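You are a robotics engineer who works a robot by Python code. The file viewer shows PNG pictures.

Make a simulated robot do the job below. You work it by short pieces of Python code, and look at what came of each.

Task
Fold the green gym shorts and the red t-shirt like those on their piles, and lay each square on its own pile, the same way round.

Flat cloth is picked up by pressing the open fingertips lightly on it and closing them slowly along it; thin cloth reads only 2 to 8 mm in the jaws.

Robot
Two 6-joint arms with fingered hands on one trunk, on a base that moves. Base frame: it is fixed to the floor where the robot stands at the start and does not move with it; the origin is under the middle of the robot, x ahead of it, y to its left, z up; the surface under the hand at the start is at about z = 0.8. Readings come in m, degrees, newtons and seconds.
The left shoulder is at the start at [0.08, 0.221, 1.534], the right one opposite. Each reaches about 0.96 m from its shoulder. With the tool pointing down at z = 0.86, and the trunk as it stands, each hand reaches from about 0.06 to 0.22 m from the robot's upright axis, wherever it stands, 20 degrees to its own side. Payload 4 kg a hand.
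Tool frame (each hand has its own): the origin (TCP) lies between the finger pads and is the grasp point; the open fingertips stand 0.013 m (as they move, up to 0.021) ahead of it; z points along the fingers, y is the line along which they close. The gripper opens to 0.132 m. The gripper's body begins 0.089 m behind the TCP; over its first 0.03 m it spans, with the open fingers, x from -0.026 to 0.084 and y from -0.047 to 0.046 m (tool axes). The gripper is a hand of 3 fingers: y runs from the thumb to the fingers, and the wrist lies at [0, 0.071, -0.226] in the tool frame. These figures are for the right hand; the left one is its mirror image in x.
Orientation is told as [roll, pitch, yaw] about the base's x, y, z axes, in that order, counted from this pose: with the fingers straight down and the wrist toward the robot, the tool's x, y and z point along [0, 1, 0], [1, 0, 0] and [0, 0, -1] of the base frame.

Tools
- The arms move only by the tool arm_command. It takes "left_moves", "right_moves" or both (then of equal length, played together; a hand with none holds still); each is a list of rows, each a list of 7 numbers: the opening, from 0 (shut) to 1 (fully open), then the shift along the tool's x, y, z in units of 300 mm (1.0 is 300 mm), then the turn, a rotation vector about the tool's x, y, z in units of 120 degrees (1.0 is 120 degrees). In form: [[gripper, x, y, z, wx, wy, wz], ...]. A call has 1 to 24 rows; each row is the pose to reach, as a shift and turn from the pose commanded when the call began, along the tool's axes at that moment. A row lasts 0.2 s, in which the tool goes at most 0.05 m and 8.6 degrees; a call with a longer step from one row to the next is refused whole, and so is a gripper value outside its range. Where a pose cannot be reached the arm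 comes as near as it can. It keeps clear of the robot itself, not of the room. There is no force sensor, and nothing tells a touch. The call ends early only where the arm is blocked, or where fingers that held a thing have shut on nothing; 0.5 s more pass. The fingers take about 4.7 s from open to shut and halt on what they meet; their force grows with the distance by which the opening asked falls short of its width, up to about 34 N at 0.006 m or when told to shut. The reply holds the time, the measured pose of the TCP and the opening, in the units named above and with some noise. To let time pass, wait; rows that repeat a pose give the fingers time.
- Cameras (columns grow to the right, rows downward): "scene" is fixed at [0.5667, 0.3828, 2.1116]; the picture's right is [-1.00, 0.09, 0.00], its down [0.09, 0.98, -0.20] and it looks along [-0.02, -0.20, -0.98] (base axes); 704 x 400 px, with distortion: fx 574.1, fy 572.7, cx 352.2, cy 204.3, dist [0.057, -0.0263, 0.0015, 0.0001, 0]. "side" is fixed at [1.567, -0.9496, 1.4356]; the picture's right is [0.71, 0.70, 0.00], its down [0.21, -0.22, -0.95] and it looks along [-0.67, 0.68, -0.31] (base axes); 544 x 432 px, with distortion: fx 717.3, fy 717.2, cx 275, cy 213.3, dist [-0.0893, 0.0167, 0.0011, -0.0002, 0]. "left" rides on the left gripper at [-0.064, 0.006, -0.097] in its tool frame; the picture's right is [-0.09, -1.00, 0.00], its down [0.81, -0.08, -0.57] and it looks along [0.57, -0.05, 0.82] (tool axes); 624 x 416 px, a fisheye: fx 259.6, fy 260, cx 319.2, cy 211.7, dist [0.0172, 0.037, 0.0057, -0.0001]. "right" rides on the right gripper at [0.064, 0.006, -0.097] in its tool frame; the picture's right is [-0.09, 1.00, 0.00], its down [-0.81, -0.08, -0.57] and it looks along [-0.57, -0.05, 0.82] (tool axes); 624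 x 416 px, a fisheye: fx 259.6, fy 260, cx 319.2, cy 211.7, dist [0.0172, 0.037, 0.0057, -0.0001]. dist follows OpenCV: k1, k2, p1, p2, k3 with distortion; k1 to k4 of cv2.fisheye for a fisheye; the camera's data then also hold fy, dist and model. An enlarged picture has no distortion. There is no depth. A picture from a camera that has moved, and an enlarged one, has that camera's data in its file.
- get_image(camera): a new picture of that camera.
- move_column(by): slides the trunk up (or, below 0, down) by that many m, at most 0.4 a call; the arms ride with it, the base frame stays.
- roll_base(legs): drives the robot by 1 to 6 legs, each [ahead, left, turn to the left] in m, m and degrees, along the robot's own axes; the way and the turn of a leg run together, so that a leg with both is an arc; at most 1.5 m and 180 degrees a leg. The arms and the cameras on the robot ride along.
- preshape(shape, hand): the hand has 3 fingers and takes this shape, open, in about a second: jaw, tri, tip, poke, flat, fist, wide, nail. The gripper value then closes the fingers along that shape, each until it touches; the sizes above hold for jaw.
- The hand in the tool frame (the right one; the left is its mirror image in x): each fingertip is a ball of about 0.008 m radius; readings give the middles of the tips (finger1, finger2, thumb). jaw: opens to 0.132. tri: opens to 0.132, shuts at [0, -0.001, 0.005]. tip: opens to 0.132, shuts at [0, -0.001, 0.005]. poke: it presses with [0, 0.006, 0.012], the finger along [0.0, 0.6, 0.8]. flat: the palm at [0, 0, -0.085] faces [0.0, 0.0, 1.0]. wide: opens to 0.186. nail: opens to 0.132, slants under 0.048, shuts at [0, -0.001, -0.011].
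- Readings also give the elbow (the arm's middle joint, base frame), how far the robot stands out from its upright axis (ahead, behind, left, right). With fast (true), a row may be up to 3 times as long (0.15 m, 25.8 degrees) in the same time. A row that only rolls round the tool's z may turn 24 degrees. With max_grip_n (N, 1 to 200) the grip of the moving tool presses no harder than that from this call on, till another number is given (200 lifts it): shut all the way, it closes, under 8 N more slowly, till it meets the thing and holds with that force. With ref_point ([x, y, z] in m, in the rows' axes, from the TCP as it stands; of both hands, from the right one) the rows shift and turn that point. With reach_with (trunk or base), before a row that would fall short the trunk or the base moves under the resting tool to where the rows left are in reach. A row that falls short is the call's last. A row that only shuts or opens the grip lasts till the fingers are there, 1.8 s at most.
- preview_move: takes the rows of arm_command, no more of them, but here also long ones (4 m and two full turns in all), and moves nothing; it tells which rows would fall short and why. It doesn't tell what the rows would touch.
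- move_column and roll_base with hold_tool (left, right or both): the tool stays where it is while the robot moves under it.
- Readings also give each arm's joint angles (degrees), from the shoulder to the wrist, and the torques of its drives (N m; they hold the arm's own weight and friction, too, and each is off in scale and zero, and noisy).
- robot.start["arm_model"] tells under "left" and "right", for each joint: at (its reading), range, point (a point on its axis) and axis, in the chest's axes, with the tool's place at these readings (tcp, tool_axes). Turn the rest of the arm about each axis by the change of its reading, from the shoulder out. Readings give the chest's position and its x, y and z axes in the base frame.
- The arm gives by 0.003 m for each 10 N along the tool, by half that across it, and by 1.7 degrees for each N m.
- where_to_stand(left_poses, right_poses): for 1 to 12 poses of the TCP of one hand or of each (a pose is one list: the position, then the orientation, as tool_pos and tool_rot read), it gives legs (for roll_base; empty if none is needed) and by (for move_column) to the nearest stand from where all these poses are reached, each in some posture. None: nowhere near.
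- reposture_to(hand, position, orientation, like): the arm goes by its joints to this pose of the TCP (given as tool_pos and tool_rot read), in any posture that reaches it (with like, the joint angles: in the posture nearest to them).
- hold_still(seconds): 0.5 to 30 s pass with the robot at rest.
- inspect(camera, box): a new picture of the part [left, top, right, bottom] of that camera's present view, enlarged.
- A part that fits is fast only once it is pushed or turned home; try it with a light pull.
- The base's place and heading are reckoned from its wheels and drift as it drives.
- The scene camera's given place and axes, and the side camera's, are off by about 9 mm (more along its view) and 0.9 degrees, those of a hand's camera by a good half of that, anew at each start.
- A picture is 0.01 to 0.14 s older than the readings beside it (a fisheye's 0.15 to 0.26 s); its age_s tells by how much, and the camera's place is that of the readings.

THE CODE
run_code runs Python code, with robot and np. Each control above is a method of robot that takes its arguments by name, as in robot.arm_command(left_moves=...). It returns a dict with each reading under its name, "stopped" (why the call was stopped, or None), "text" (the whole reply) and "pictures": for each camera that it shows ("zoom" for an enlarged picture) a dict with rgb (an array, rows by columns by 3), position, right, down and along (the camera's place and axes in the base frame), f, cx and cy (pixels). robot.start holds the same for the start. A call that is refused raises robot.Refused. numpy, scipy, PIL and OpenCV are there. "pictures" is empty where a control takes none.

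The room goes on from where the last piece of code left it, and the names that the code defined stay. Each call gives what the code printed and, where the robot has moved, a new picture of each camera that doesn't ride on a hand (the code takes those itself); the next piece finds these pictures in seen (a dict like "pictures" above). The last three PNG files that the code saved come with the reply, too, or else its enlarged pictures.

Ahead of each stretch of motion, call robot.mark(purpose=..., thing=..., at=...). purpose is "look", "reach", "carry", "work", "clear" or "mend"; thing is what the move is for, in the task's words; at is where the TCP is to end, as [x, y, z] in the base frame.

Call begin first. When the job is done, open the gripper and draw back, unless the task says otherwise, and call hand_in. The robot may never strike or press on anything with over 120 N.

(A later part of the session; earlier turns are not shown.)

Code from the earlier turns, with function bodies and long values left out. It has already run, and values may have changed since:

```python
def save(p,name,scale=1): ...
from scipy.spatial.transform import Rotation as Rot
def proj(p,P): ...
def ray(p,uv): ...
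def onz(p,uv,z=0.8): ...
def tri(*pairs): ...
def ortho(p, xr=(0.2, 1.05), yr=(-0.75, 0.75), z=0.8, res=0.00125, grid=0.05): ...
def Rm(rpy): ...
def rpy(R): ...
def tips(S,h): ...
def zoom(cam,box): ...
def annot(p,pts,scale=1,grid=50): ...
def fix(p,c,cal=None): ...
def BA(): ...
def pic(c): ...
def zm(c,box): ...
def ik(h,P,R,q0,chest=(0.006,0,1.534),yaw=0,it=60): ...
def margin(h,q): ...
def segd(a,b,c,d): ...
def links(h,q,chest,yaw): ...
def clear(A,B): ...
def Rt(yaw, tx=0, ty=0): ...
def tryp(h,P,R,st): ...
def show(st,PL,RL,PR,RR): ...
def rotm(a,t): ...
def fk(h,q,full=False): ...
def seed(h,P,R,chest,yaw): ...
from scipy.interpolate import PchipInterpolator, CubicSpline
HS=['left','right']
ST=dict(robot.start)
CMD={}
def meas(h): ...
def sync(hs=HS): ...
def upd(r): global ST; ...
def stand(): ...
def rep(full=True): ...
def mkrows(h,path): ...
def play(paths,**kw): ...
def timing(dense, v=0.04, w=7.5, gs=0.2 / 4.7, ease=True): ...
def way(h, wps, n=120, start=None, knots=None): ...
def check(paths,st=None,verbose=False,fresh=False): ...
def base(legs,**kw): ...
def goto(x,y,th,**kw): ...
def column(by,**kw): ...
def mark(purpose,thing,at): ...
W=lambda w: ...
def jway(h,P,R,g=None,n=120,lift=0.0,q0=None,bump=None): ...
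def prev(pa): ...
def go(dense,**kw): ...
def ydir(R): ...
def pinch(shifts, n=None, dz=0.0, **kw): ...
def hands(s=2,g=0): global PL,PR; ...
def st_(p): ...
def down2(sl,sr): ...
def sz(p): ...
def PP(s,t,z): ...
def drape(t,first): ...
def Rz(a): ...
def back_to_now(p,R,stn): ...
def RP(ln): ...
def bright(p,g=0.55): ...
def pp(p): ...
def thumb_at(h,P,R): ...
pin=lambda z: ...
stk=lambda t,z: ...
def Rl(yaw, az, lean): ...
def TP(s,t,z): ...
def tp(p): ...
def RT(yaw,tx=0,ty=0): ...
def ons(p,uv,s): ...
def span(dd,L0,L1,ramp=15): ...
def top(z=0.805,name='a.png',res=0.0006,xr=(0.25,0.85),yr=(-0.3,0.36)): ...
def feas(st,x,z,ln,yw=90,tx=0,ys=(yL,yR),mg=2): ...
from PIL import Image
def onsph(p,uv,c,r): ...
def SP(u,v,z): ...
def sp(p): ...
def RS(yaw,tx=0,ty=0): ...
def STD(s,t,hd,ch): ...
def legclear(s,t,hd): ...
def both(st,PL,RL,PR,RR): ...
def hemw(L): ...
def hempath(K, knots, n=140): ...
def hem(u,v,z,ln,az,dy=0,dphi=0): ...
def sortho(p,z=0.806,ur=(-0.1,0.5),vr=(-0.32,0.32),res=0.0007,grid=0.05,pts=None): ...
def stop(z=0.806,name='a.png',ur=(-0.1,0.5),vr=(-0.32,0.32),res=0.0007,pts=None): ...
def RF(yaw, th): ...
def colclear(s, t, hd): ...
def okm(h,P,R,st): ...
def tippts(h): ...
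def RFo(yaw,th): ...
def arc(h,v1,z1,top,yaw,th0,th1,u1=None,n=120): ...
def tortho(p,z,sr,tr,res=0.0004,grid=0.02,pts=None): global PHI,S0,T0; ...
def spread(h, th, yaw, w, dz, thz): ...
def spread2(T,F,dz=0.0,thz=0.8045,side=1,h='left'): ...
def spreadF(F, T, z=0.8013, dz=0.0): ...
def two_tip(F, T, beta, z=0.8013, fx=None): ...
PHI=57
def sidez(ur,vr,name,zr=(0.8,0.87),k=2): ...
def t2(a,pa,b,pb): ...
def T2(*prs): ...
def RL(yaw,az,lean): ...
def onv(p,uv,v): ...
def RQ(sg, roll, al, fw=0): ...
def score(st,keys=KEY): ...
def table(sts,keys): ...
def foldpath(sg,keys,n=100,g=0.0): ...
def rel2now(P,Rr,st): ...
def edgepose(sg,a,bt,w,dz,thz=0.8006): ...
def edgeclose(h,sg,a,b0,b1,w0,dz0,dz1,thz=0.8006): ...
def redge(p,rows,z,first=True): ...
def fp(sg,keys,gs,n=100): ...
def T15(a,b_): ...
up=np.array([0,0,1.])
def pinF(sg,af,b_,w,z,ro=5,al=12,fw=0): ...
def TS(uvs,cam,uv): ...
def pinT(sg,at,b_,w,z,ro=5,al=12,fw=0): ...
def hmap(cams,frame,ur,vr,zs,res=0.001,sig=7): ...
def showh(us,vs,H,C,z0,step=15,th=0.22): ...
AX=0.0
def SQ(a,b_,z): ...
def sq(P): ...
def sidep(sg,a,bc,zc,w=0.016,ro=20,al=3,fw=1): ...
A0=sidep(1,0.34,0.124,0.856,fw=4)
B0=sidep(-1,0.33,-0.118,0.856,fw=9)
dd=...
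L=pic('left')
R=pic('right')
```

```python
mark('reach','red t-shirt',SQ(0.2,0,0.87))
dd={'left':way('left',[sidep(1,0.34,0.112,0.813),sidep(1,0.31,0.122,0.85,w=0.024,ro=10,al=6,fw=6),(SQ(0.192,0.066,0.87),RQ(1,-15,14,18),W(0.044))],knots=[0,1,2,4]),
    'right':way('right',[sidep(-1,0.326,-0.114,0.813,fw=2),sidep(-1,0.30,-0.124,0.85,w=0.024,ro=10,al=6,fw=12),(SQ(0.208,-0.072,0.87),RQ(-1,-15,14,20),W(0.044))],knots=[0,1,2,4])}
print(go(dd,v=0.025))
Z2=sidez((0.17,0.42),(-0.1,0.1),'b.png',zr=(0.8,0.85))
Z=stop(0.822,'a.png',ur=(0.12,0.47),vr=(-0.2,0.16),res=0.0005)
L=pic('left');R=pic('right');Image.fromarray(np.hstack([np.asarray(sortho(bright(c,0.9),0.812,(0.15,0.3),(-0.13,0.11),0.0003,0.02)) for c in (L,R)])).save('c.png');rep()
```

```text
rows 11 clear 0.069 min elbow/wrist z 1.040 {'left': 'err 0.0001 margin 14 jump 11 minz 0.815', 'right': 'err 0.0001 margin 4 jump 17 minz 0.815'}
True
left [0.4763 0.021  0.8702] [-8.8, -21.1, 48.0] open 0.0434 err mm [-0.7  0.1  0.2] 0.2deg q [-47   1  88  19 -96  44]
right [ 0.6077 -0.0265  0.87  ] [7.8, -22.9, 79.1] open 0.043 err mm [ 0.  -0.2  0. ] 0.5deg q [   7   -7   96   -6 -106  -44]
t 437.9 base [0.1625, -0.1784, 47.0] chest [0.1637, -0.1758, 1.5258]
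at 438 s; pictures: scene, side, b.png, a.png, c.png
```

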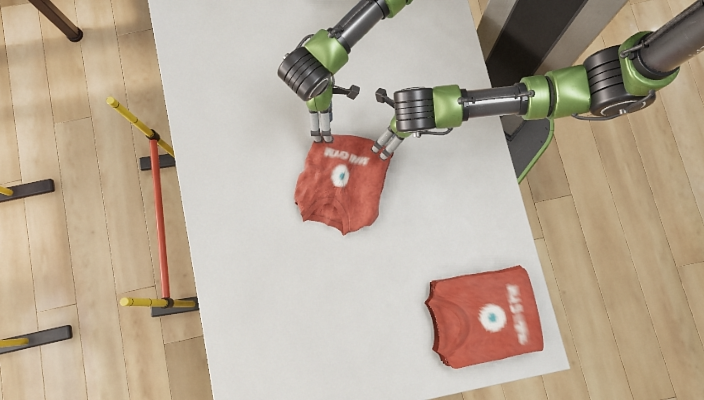

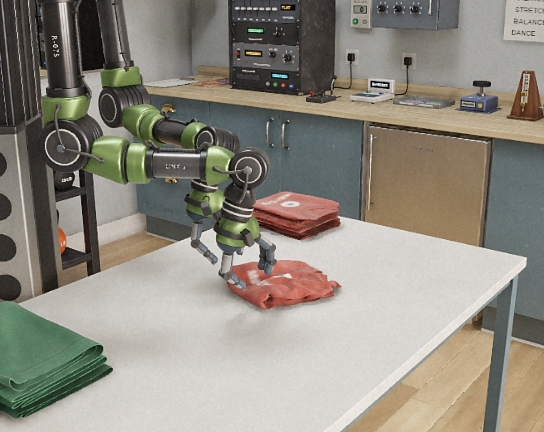

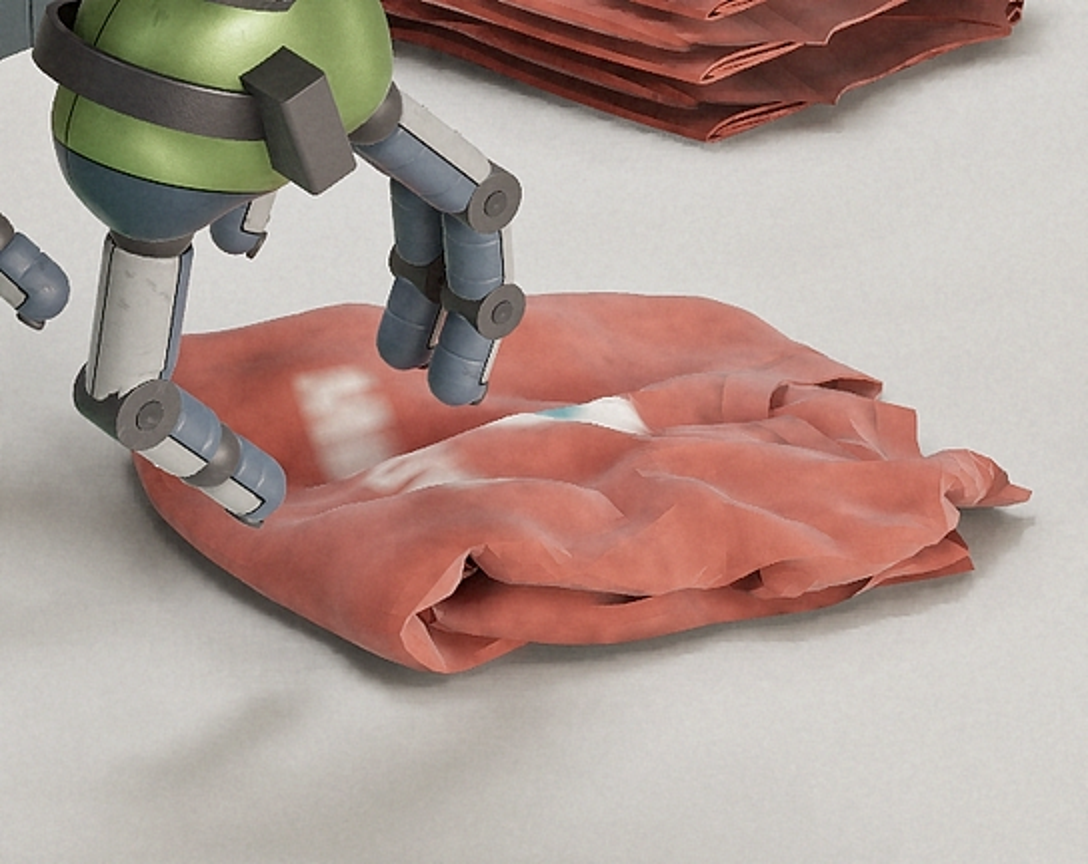

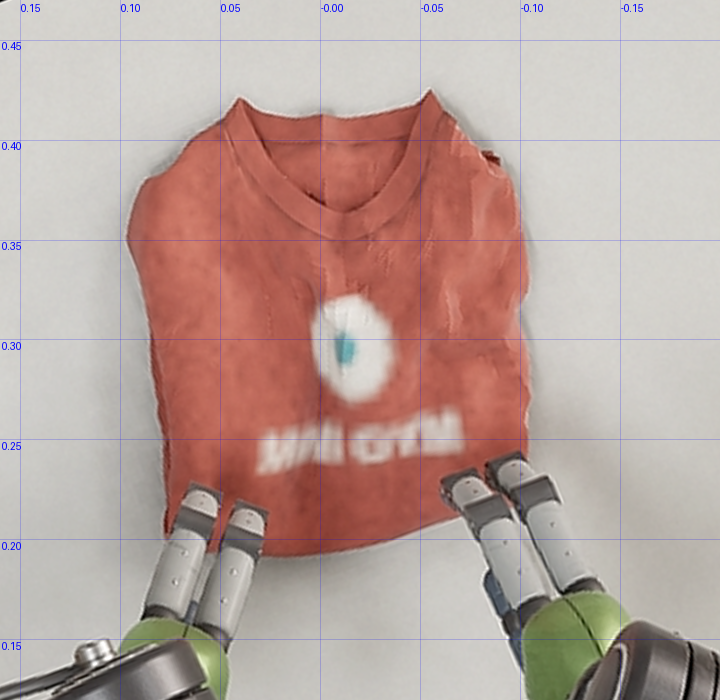

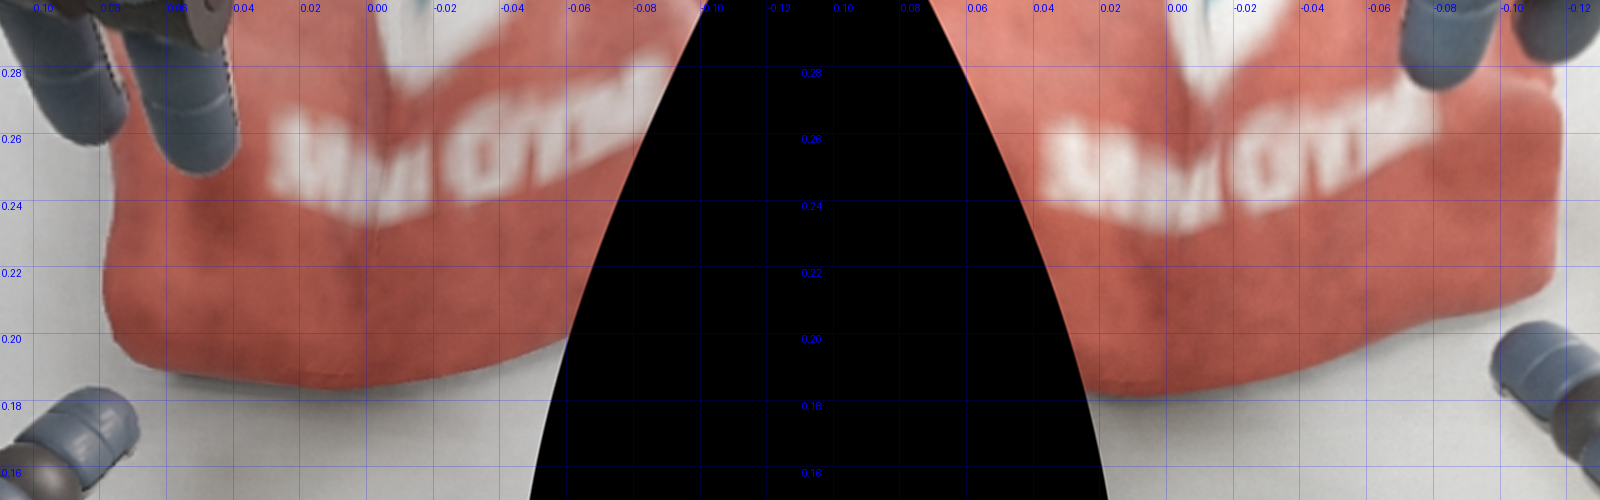

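```python
def foldclose(sg,a0,b0,a1,b1,w0=0.036,fw0=13,fw1=23,thz=0.8008,n=6):
    Lp=[pinT(sg,a0+(a1-a0)*i/n,b0+(b1-b0)*i/n,w0+(0.009-w0)*i/n,thz,-15,14,fw0+(fw1-fw0)*i/n) for i in range(n+1)]
    return Lp+[(Lp[-1][0],Lp[-1][1],0.0)]*3
FL=foldclose(1,0.170,0.069,0.194,0.063);FR=foldclose(-1,0.189,-0.081,0.213,-0.075)
check({'left':FL,'right':FR},fresh=True)
G0={'left':FL[-1][:2],'right':FR[-1][:2]};print({h:sq(G0[h][0]).round(3) for h in HS})
O0=(G0['left'][0]+G0['right'][0])/2;PSI0=6.5+PHI+3.0
def pair(O,psi,pitch,ppos=None):
    # both hands as a rigid pair: midpoint O, packet axis psi (world deg), extra forward lean pitch; ppos: slope of the packet at the hands
    ppos=0 if ppos is None else ppos;out={}
    for h in HS:
        d=Rz(-PSI0)@(G0[h][0]-O0);Rp=Rot.from_euler('y',-pitch,degrees=True).as_matrix()
        out[h]=(np.array(O)+Rz(psi)@Rot.from_euler('y',ppos,degrees=True).as_matrix()@d,Rz(psi)@Rp@Rz(-PSI0)@G0[h][1])
    return out
def pm(st,O,psi,pitch,ppos=0):
    q=pair(O,psi,pitch,ppos);l,Ll=okm('left',*q['left'],st);r,Lr=okm('right',*q['right'],st);return '%3d %3d c%.2f'%(l,r,clear(Ll,Lr))
st=stand();print('here',[pm(st,SQ(a,0,z),PSI0,pt,pp_) for a,z,pt,pp_ in [(0.22,0.9,10,20),(0.26,1.0,20,50),(0.3,1.1,25,80),(0.3,1.1,35,80),(0.33,1.1,35,80),(0.25,1.1,35,80)]])
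for s,t,hd in [(-0.15,0.386,0),(-0.13,0.33,5),(-0.08,0.26,12),(-0.02,0.2,20),(0.04,0.15,28)]:
  for ch in (1.526,1.58):
    s_=STD(s,t,hd,ch);print(s,t,hd,ch,'leg %.2f'%legclear(s,t,hd),[pm(s_,TP(a,0.386,z),6.5,pt,pp_) for a,z,pt,pp_ in [(0.44,1.1,30,80),(0.38,1.06,30,65),(0.3,0.97,30,35),(0.265,0.885,25,0),(0.265,0.885,5,0)]])
```

```text
rows 10 clear 0.065 min elbow/wrist z 1.050 {'left': 'err 0.0002 margin 24 jump 1 minz 0.818', 'right': 'err 0.0001 margin 11 jump 2 minz 0.818'}
{'left': array([0.204, 0.061, 0.818]), 'right': array([ 0.223, -0.073,  0.818])}
here [' 21  17 c0.06', ' 10  12 c0.06', ' -1   1 c0.06', '  4  14 c0.06', '  5  15 c0.06', '  1  14 c0.06']
-0.15 0.386 0 1.526 leg 0.10 ['  9  12 c0.06', ' 14  17 c0.06', ' 31  33 c0.06', ' 39  40 c0.06', ' 15  15 c0.06']
-0.15 0.386 0 1.58 leg 0.10 [' 18  20 c0.06', ' 23  26 c0.06', ' 40  42 c0.06', ' 48  49 c0.06', ' 24  24 c0.06']
-0.13 0.33 5 1.526 leg 0.09 ['  9  11 c0.06', ' 15  16 c0.06', ' 29  31 c0.06', ' 41  39 c0.06', ' 14  17 c0.06']
-0.13 0.33 5 1.58 leg 0.09 [' 18  20 c0.06', ' 24  25 c0.06', ' 38  40 c0.06', ' 45  48 c0.06', ' 23  26 c0.06']
-0.08 0.26 12 1.526 leg 0.07 ['  8   9 c0.06', ' 15  14 c0.06', ' 26  28 c0.06', ' 38  37 c0.06', ' 15  20 c0.06']
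-0.08 0.26 12 1.58 leg 0.07 [' 17  18 c0.06', ' 25  24 c0.06', ' 35  37 c0.06', ' 41  46 c0.06', ' 24  29 c0.06']
-0.02 0.2 20 1.526 leg 0.05 ['  7   6 c0.06', ' 15  11 c0.06', ' 24  23 c0.06', ' 35  33 c0.06', ' 16  23 c0.06']
-0.02 0.2 20 1.58 leg 0.05 [' 17  15 c0.06', ' 25  20 c0.06', ' 34  32 c0.06', ' 38  41 c0.06', ' 24  32 c0.06']
0.04 0.15 28 1.526 leg 0.05 ['  7   3 c0.06', ' 14   7 c0.06', ' 24  18 c0.05', ' 36  29 c0.05', ' 17  26 c0.06']
0.04 0.15 28 1.58 leg 0.05 [' 16  12 c0.06', ' 24  16 c0.06', ' 33  27 c0.06', ' 39  33 c0.06', ' 25  35 c0.06']
at 438 s; pictures: none, as the robot has not moved
```

```python
mark('reach','red t-shirt',O0)
dd={'left':way('left',[(FL[0][0]+0.028*up,RQ(1,-15,14,15),FL[0][2]),FL[0]]),'right':way('right',[(FR[0][0]+0.028*up,RQ(-1,-15,14,16),FR[0][2]),FR[0]])}
if go(dd,v=0.012):
    pa={'left':FL[1:],'right':FR[1:]};print(prev(pa) and play(pa))
rep()
Z2=sidez((0.15,0.42),(-0.1,0.1),'b.png',zr=(0.8,0.85))
Z=stop(0.822,'a.png',ur=(0.12,0.47),vr=(-0.2,0.16),res=0.0005)
L=pic('left');R=pic('right');Image.fromarray(np.hstack([L['rgb'],R['rgb']])).resize((1872,624),Image.BICUBIC).save('c.png')
```

```text
rows 6 clear 0.069 min elbow/wrist z 1.053 {'left': 'err 0.0002 margin 19 jump 3 minz 0.820', 'right': 'err 0.0002 margin 9 jump 4 minz 0.820'}
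True
left [0.4861 0.0296 0.8198] [-7.1, -25.8, 47.3] open 0.0142 err mm [-1.2  0.2  1.6] 0.2deg q [-48   3  76  14 -85  43]
right [ 0.6144 -0.0137  0.82  ] [7.1, -26.0, 79.7] open 0.0152 err mm [-0.5 -0.7  1.8] 0.3deg q [  7  -5  85  -5 -94 -43]
t 442.3 base [0.1625, -0.1784, 47.0] chest [0.1626, -0.1768, 1.5259]
at 442 s; pictures: scene, side, b.png, a.png, c.png
```

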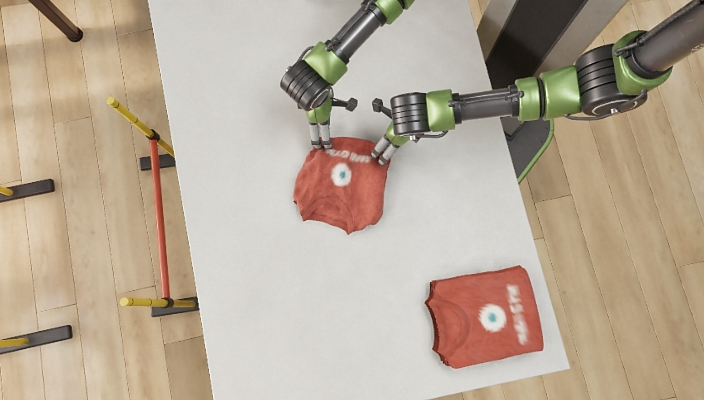

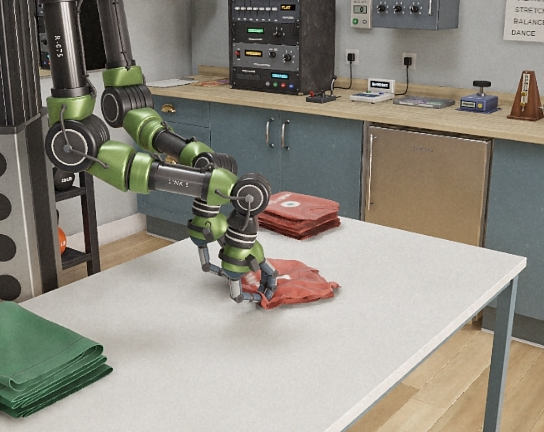

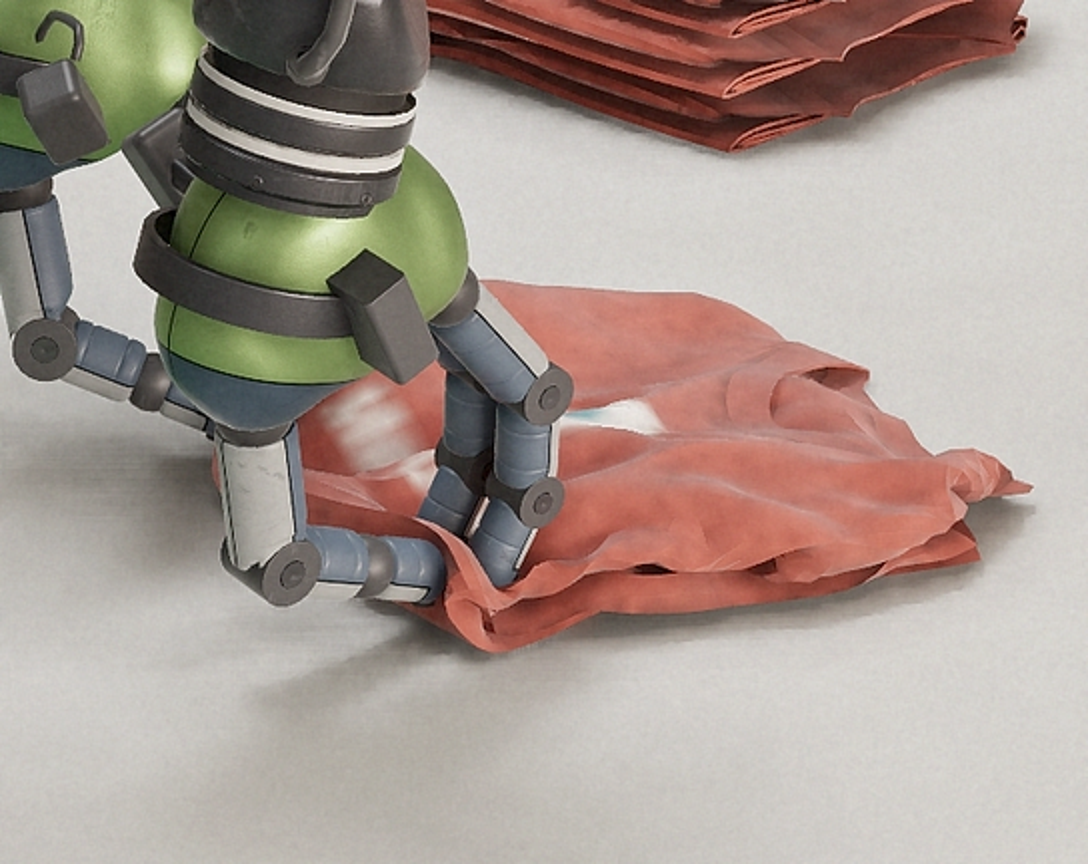

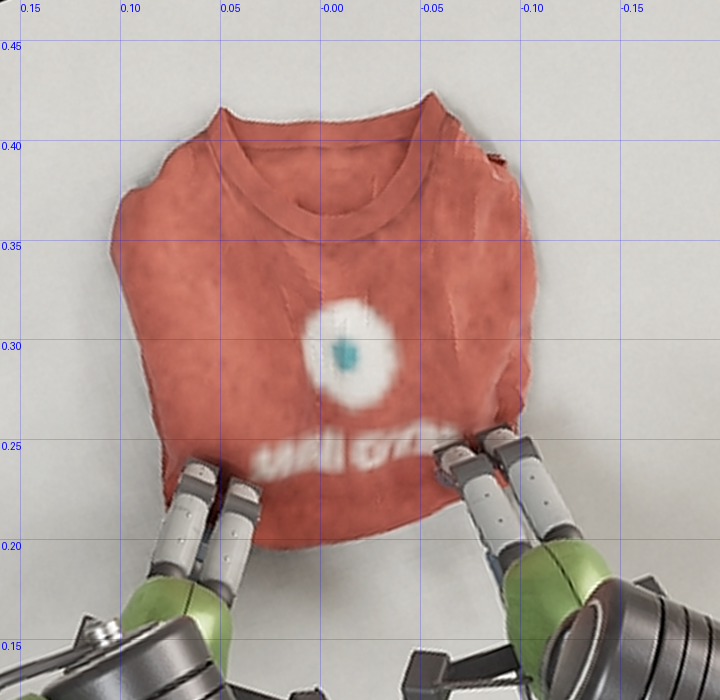

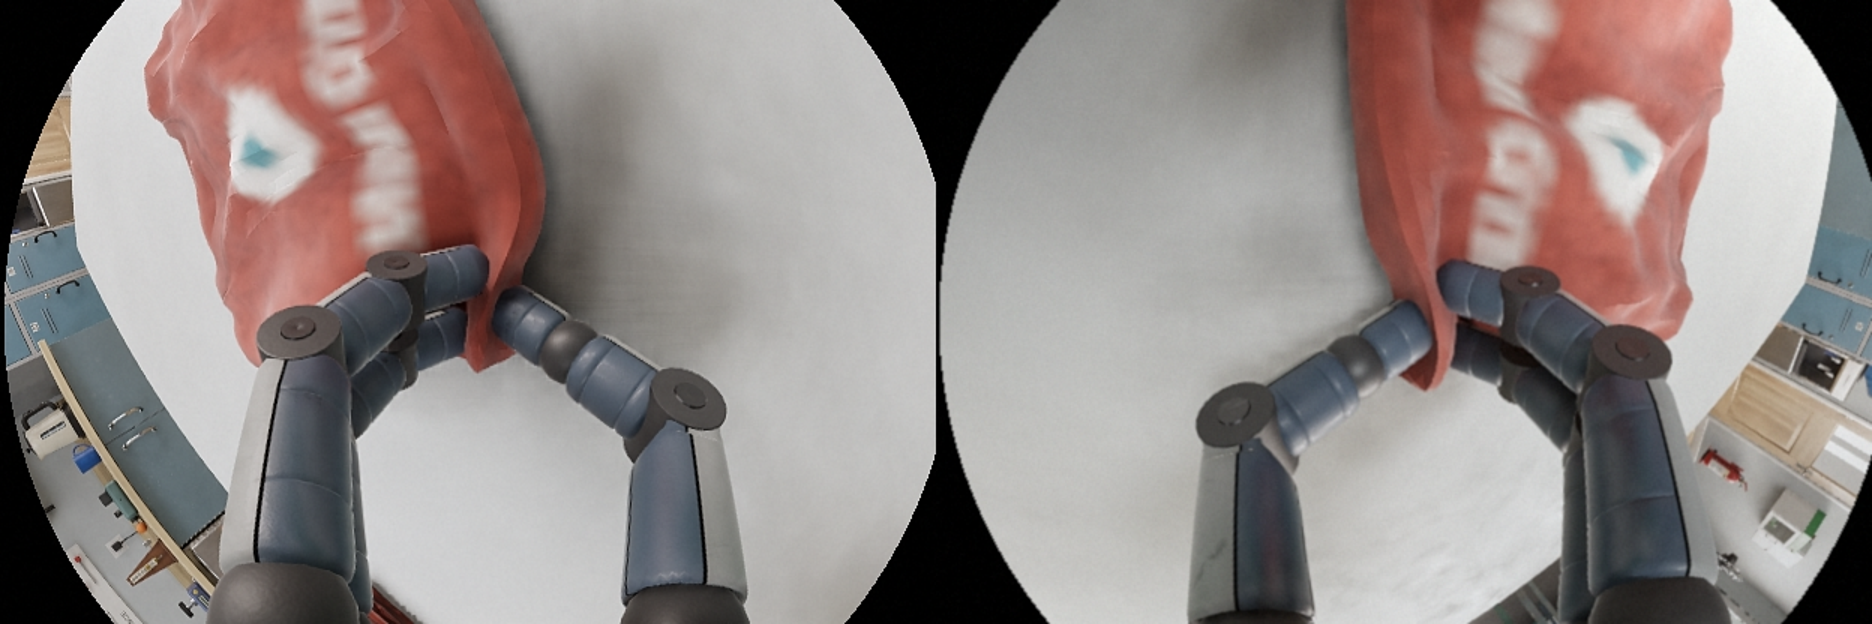

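```python
def pairpath(keys,n=100,g=0.0):
    # keys: (x,y,z,psi,pitch,ppos)
    K=np.array(keys,float);V=PchipInterpolator(np.arange(len(K)),K)(np.linspace(0,len(K)-1,n));out={h:[] for h in HS}
    for v_ in V:
        q=pair(v_[:3],*v_[3:])
        for h in HS: out[h].append((*q[h],g))
    return out
o=sq(O0)
keys=[(*O0,PSI0,0,0),(*SQ(0.222,o[1],0.89),PSI0,8,20),(*SQ(0.258,o[1],0.98),PSI0,20,50),(*SQ(0.30,o[1],1.05),PSI0,30,75)]
mark('carry','red t-shirt',TP(0.265,0.386,0.885))
if go(pairpath(keys),v=0.025):
    column(0.055)
rep()
p=pic('side');cs=proj(p,np.array([SP(u,v,z) for u in (0.2,0.45) for v in (-0.12,0.12) for z in (0.82,1.16)]));b=[cs[:,0].min(),cs[:,1].min(),cs[:,0].max(),cs[:,1].max()]
Z2=zm('side',b);Image.fromarray(bright(Z2,0.9)['rgb'].astype(np.uint8)).resize((1088,864),Image.BICUBIC).save('b.png')
L=pic('left');R=pic('right');Image.fromarray(np.hstack([L['rgb'],R['rgb']])).resize((1872,624),Image.BICUBIC).save('c.png')
```

```text
rows 12 clear 0.059 min elbow/wrist z 1.062 {'left': 'err 0.0001 margin 9 jump 5 minz 0.830', 'right': 'err 0.0001 margin 16 jump 5 minz 0.830'}
left [0.5271 0.1111 1.1108] [8.9, -53.4, 36.5] open 0.0132 err mm [0. 0. 0.] 0.0deg q [ -52    2  110  -14 -106   43]
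right [0.6509 0.06   1.0984] [-4.2, -54.4, 87.3] open 0.012 err mm [0. 0. 0.] 0.0deg q [ 10  -9 119   9 -98 -45]
t 446.6 base [0.1625, -0.1784, 47.0] chest [0.1635, -0.1761, 1.5815]
at 448 s; pictures: scene, side, b.png, c.png
```

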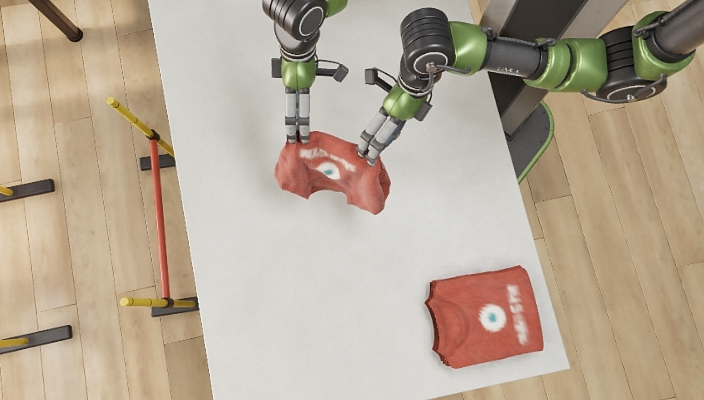

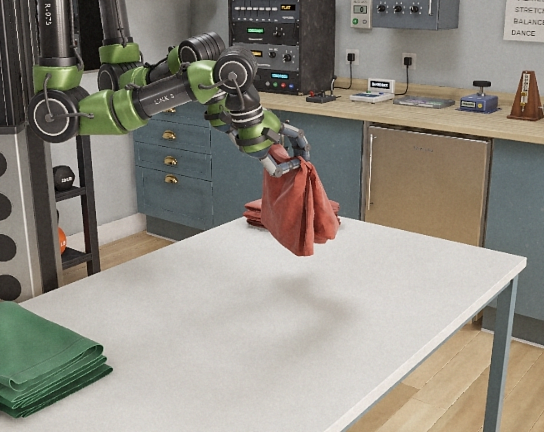

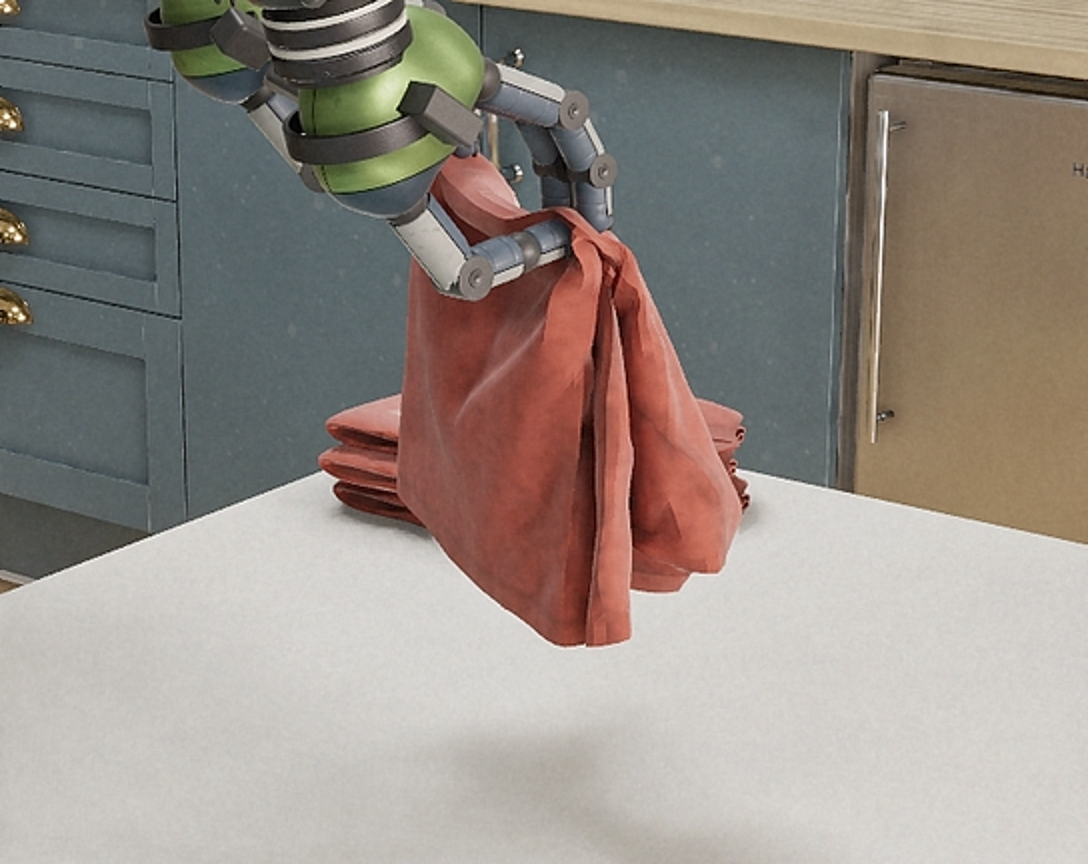

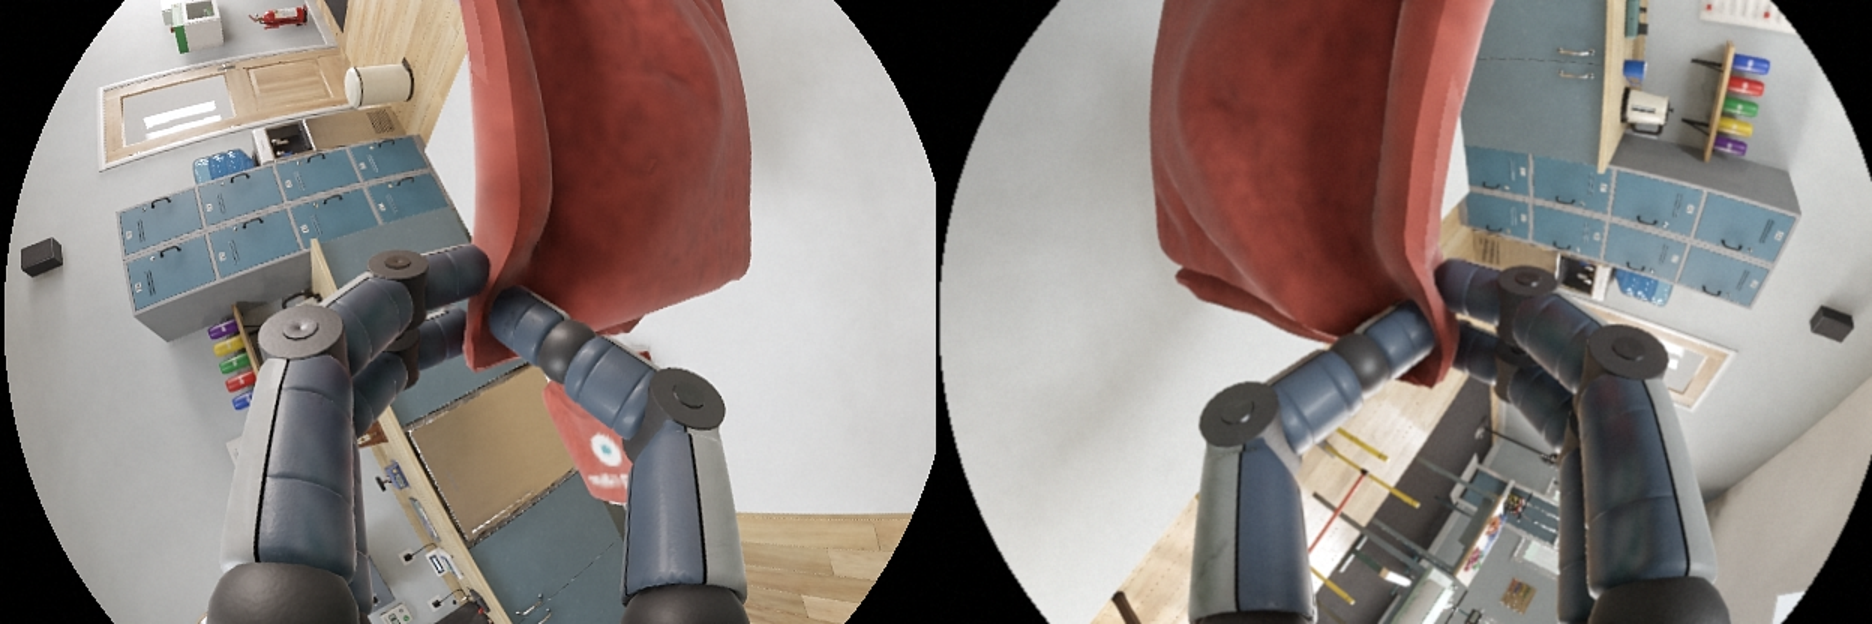

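```python
print('hem A',[onv(Z2,(610,645),v) for v in (-0.09,-0.11)],'hem B',[onv(Z2,(402,500),v) for v in (0.06,0.08)])
print('sh A',[onv(Z2,(720,572),v) for v in (-0.1,-0.12)],'collar A',[onv(Z2,(670,592),v) for v in (-0.05,-0.07)])
print('hem A tri',TS((610,645),R,(1180-936,272)),TS((570,645),R,(1165-936,255)),'hem B tri',TS((402,500),L,(748,275)))
Z=stop(0.93,'a.png',ur=(0.15,0.5),vr=(-0.2,0.16),res=0.0005)
print({h:sq(CMD[h][0]).round(3) for h in HS})
```

```text
hem A [array([ 0.332, -0.09 ,  0.902]), array([ 0.324, -0.11 ,  0.91 ])] hem B [array([0.281, 0.06 , 0.931]), array([0.288, 0.08 , 0.924])]
sh A [array([ 0.383, -0.1  ,  0.934]), array([ 0.374, -0.12 ,  0.942])] collar A [array([ 0.38 , -0.05 ,  0.908]), array([ 0.372, -0.07 ,  0.916])]
hem A tri (array([ 0.316, -0.105,  0.91 ]), [0.0067, 0.0067]) (array([ 0.303, -0.092,  0.908]), [0.0043, 0.0043]) hem B tri (array([0.287, 0.104, 0.918]), [0.0045, 0.0045])
{'left': array([0.295, 0.061, 1.111]), 'right': array([ 0.305, -0.072,  1.098])}
at 451 s; pictures: a.png
```

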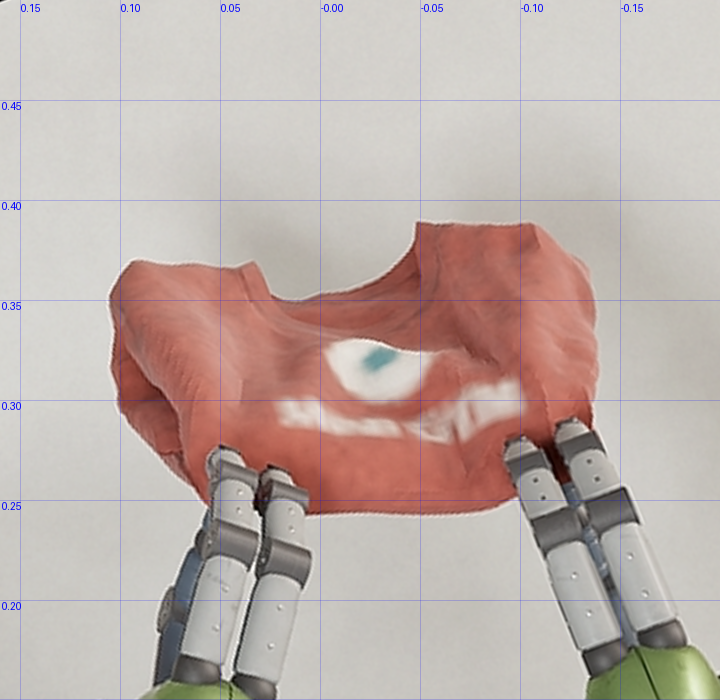

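```python
PS=STD(-0.13,0.35,3,1.5815)
bx,by,bt=ST['robot x, y, heading'];b0=tp([bx,by,0])
print([round(legclear(b0[0]+(-0.13-b0[0])*k,b0[1]+(0.35-b0[1])*k,bt-6.5+(3-bt+6.5)*k),3) for k in np.linspace(0,1,9)])
print([pm(PS,TP(a,0.386,z),5.5,pt,pp_) for a,z,pt,pp_ in [(0.47,1.075,20,80),(0.44,1.05,16,75),(0.38,1.03,18,65),(0.3,0.97,25,35),(0.265,0.885,25,0)]])
mark('carry','red t-shirt',TP(0.265,0.386,0.885))
r=goto(*PS[:3]);print(r.get('stopped'));rep()
Zs=zm('scene',[380,150,600,385]);tortho(bright(Zs,0.9),0.853,(0.15,0.56),(0.08,0.53),0.0006,0.05).save('a.png')
L=pic('left');R=pic('right');Image.fromarray(np.hstack([L['rgb'],R['rgb']])).resize((1872,624),Image.BICUBIC).save('c.png')
print({h:tp(CMD[h][0]).round(3) for h in HS})
```

```text
[np.float64(0.189), np.float64(0.242), np.float64(0.184), np.float64(0.132), np.float64(0.09), np.float64(0.069), np.float64(0.066), np.float64(0.072), np.float64(0.089)]
[' 11  13 c0.06', '  9  12 c0.06', ' 13  16 c0.06', ' 34  35 c0.06', ' 45  48 c0.06']
None
left [0.2925 0.3512 1.1114] [8.7, -53.5, -0.4] open 0.0126 err mm [0. 0. 0.] 0.0deg q [ -52    2  110  -14 -106   43]
right [0.3609 0.2359 1.0995] [-4.3, -54.4, 50.4] open 0.0116 err mm [0. 0. 0.] 0.0deg q [ 10  -9 119   9 -98 -45]
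t 454.9 base [-0.17, 0.3374, 9.5] chest [-0.1706, 0.3423, 1.5812]
{'left': array([0.33 , 0.316, 1.111]), 'right': array([0.385, 0.194, 1.1  ])}
at 456 s; pictures: scene, side, a.png, c.png
```

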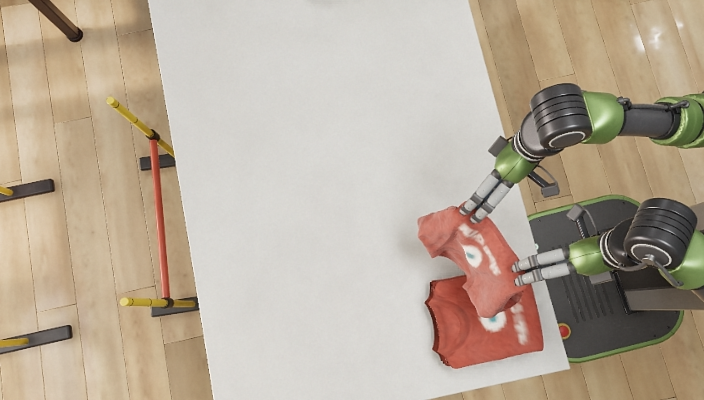

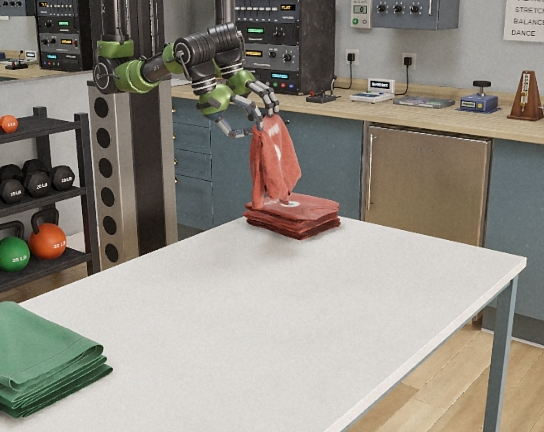

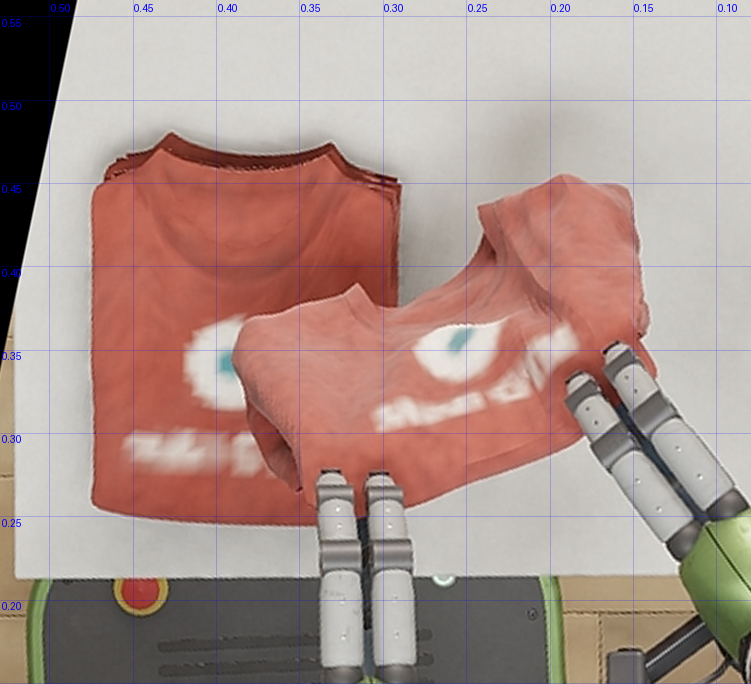

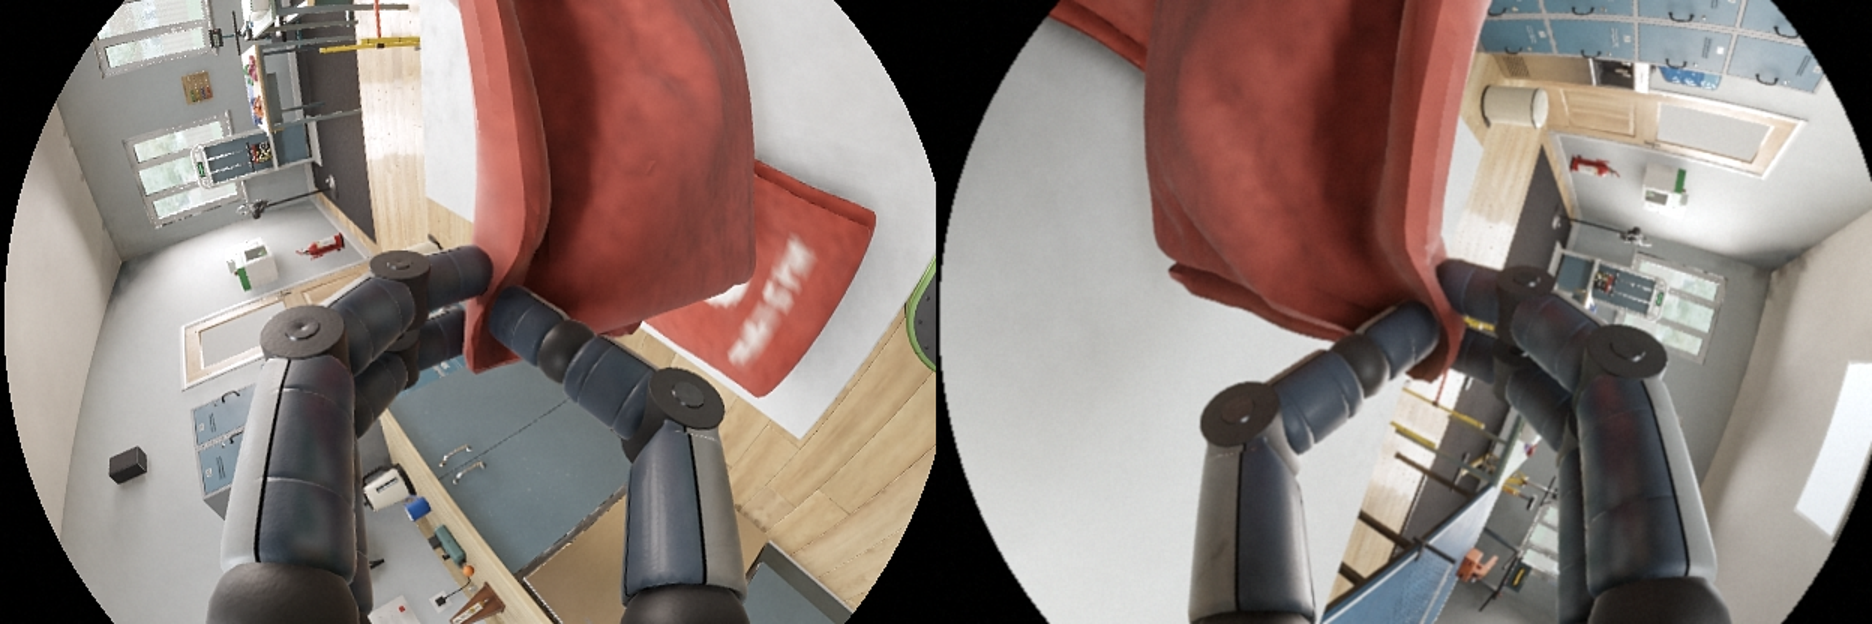

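```python
ZL=zm('left',[420,80,620,300]);tortho(bright(ZL,0.9),0.85,(0.17,0.42),(0.24,0.54),0.0004,0.02).save('a.png')
tipsW=[np.array(ST[h+'_fingertips'])[i]@CMD[h][1].T+CMD[h][0] for h in HS for i in (0,1)]
tortho(bright(Zs,0.9),float(np.mean([a[2] for a in tipsW])),(0.26,0.44),(0.14,0.38),0.0003,0.02,pts=[tp(a) for a in tipsW]).save('b.png');print([tp(a).round(3) for a in tipsW])
print('table corner',tp(onz(L,np.array([802,440])/1.5,0.8)).round(3),tp(onz(pic('scene'),np.array([569,369]),0.8)).round(3))
```

```text
[array([0.338, 0.304, 1.116]), array([0.341, 0.328, 1.12 ]), array([0.384, 0.209, 1.104]), array([0.399, 0.19 , 1.105])]
table corner [0.189 0.524 0.8  ] [0.199 0.53  0.8  ]
at 457 s; pictures: a.png, b.png
```

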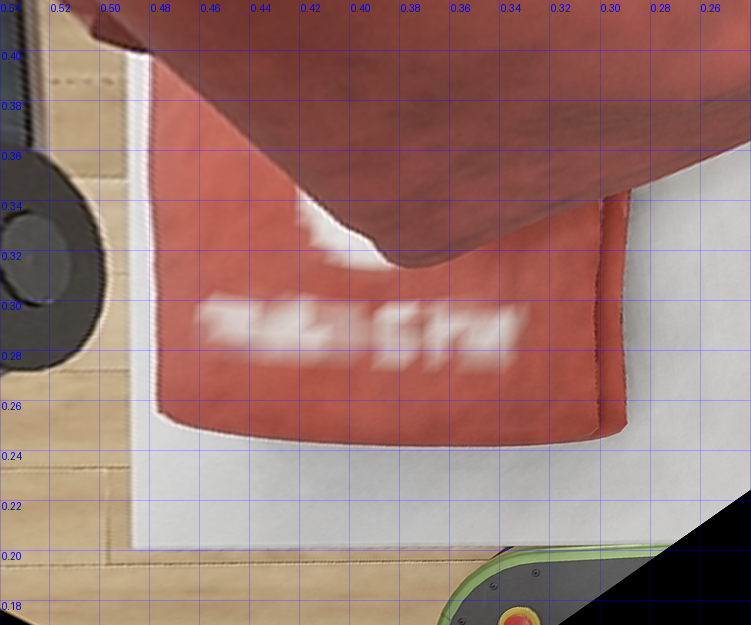

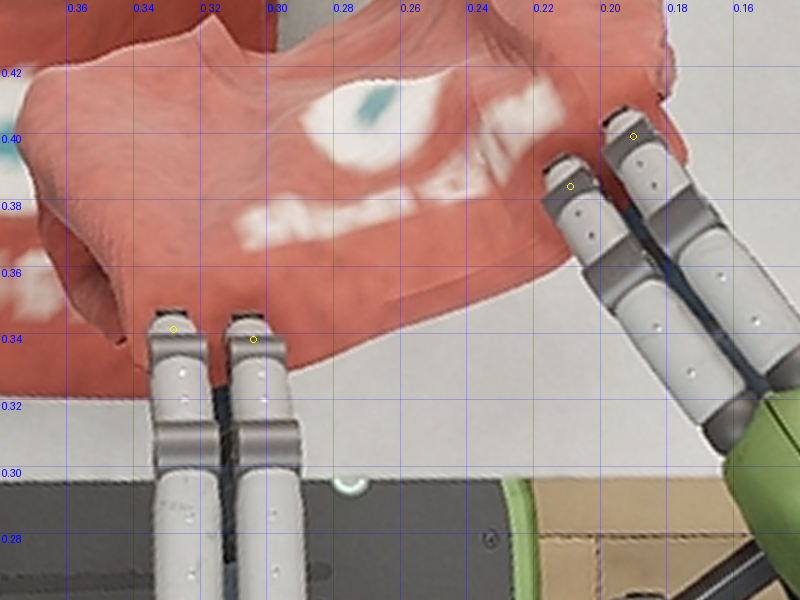

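```python
On=(CMD['left'][0]+CMD['right'][0])/2;dpsi=ST['robot x, y, heading'][2]-47.0
k0=(*On,PSI0+dpsi,30,75);q=pair(k0[:3],*k0[3:]);print([(np.linalg.norm(q[h][0]-CMD[h][0]).round(4),np.degrees(Rot.from_matrix(q[h][1]@CMD[h][1].T).magnitude()).round(1)) for h in HS])
k1=(*TP(0.462,0.386,1.078),5.5,20,65)
print(go(pairpath([k0,(*TP(0.44,0.345,1.098),12,25,70),k1]),v=0.022,w=4))
rep()
def sidet(sr,tr,name,zr=(0.8,0.92),k=2):
    p=pic('side');cs=proj(p,np.array([TP(u,v,z) for u in sr for v in tr for z in zr]));b=[cs[:,0].min(),cs[:,1].min(),cs[:,0].max(),cs[:,1].max()]
    Z2=zm('side',b);Image.fromarray(bright(Z2,0.9)['rgb'].astype(np.uint8)).resize((544*k,432*k),Image.BICUBIC).save(name);return Z2
Z2=sidet((0.24,0.54),(0.28,0.49),'b.png',zr=(0.8,1.1))
Zs=zm('scene',[370,230,580,395]);tortho(bright(Zs,0.9),0.88,(0.2,0.6),(0.22,0.55),0.0006,0.05).save('a.png')
L=pic('left');R=pic('right');Image.fromarray(np.hstack([L['rgb'],R['rgb']])).resize((1872,624),Image.BICUBIC).save('c.png')
```

```text
[(np.float64(0.0004), np.float64(0.4)), (np.float64(0.0004), np.float64(0.5))]
rows 11 clear 0.065 min elbow/wrist z 1.205 {'left': 'err 0.0002 margin 10 jump 6 minz 1.083', 'right': 'err 0.0001 margin 13 jump 5 minz 1.073'}
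True
left [0.407  0.501  1.0834] [1.9, -44.4, -18.9] open 0.0124 err mm [ 0.6 -1.3 -0. ] 0.2deg q [ -15    9  100    0 -105  -12]
right [0.4253 0.3671 1.0718] [1.0, -45.2, 22.4] open 0.0108 err mm [ 1.  -2.3 -0.8] 0.1deg q [ -16    7  101    0 -102    3]
t 460.2 base [-0.17, 0.3374, 9.5] chest [-0.1686, 0.3403, 1.5812]
at 460 s; pictures: scene, side, b.png, a.png, c.png
```

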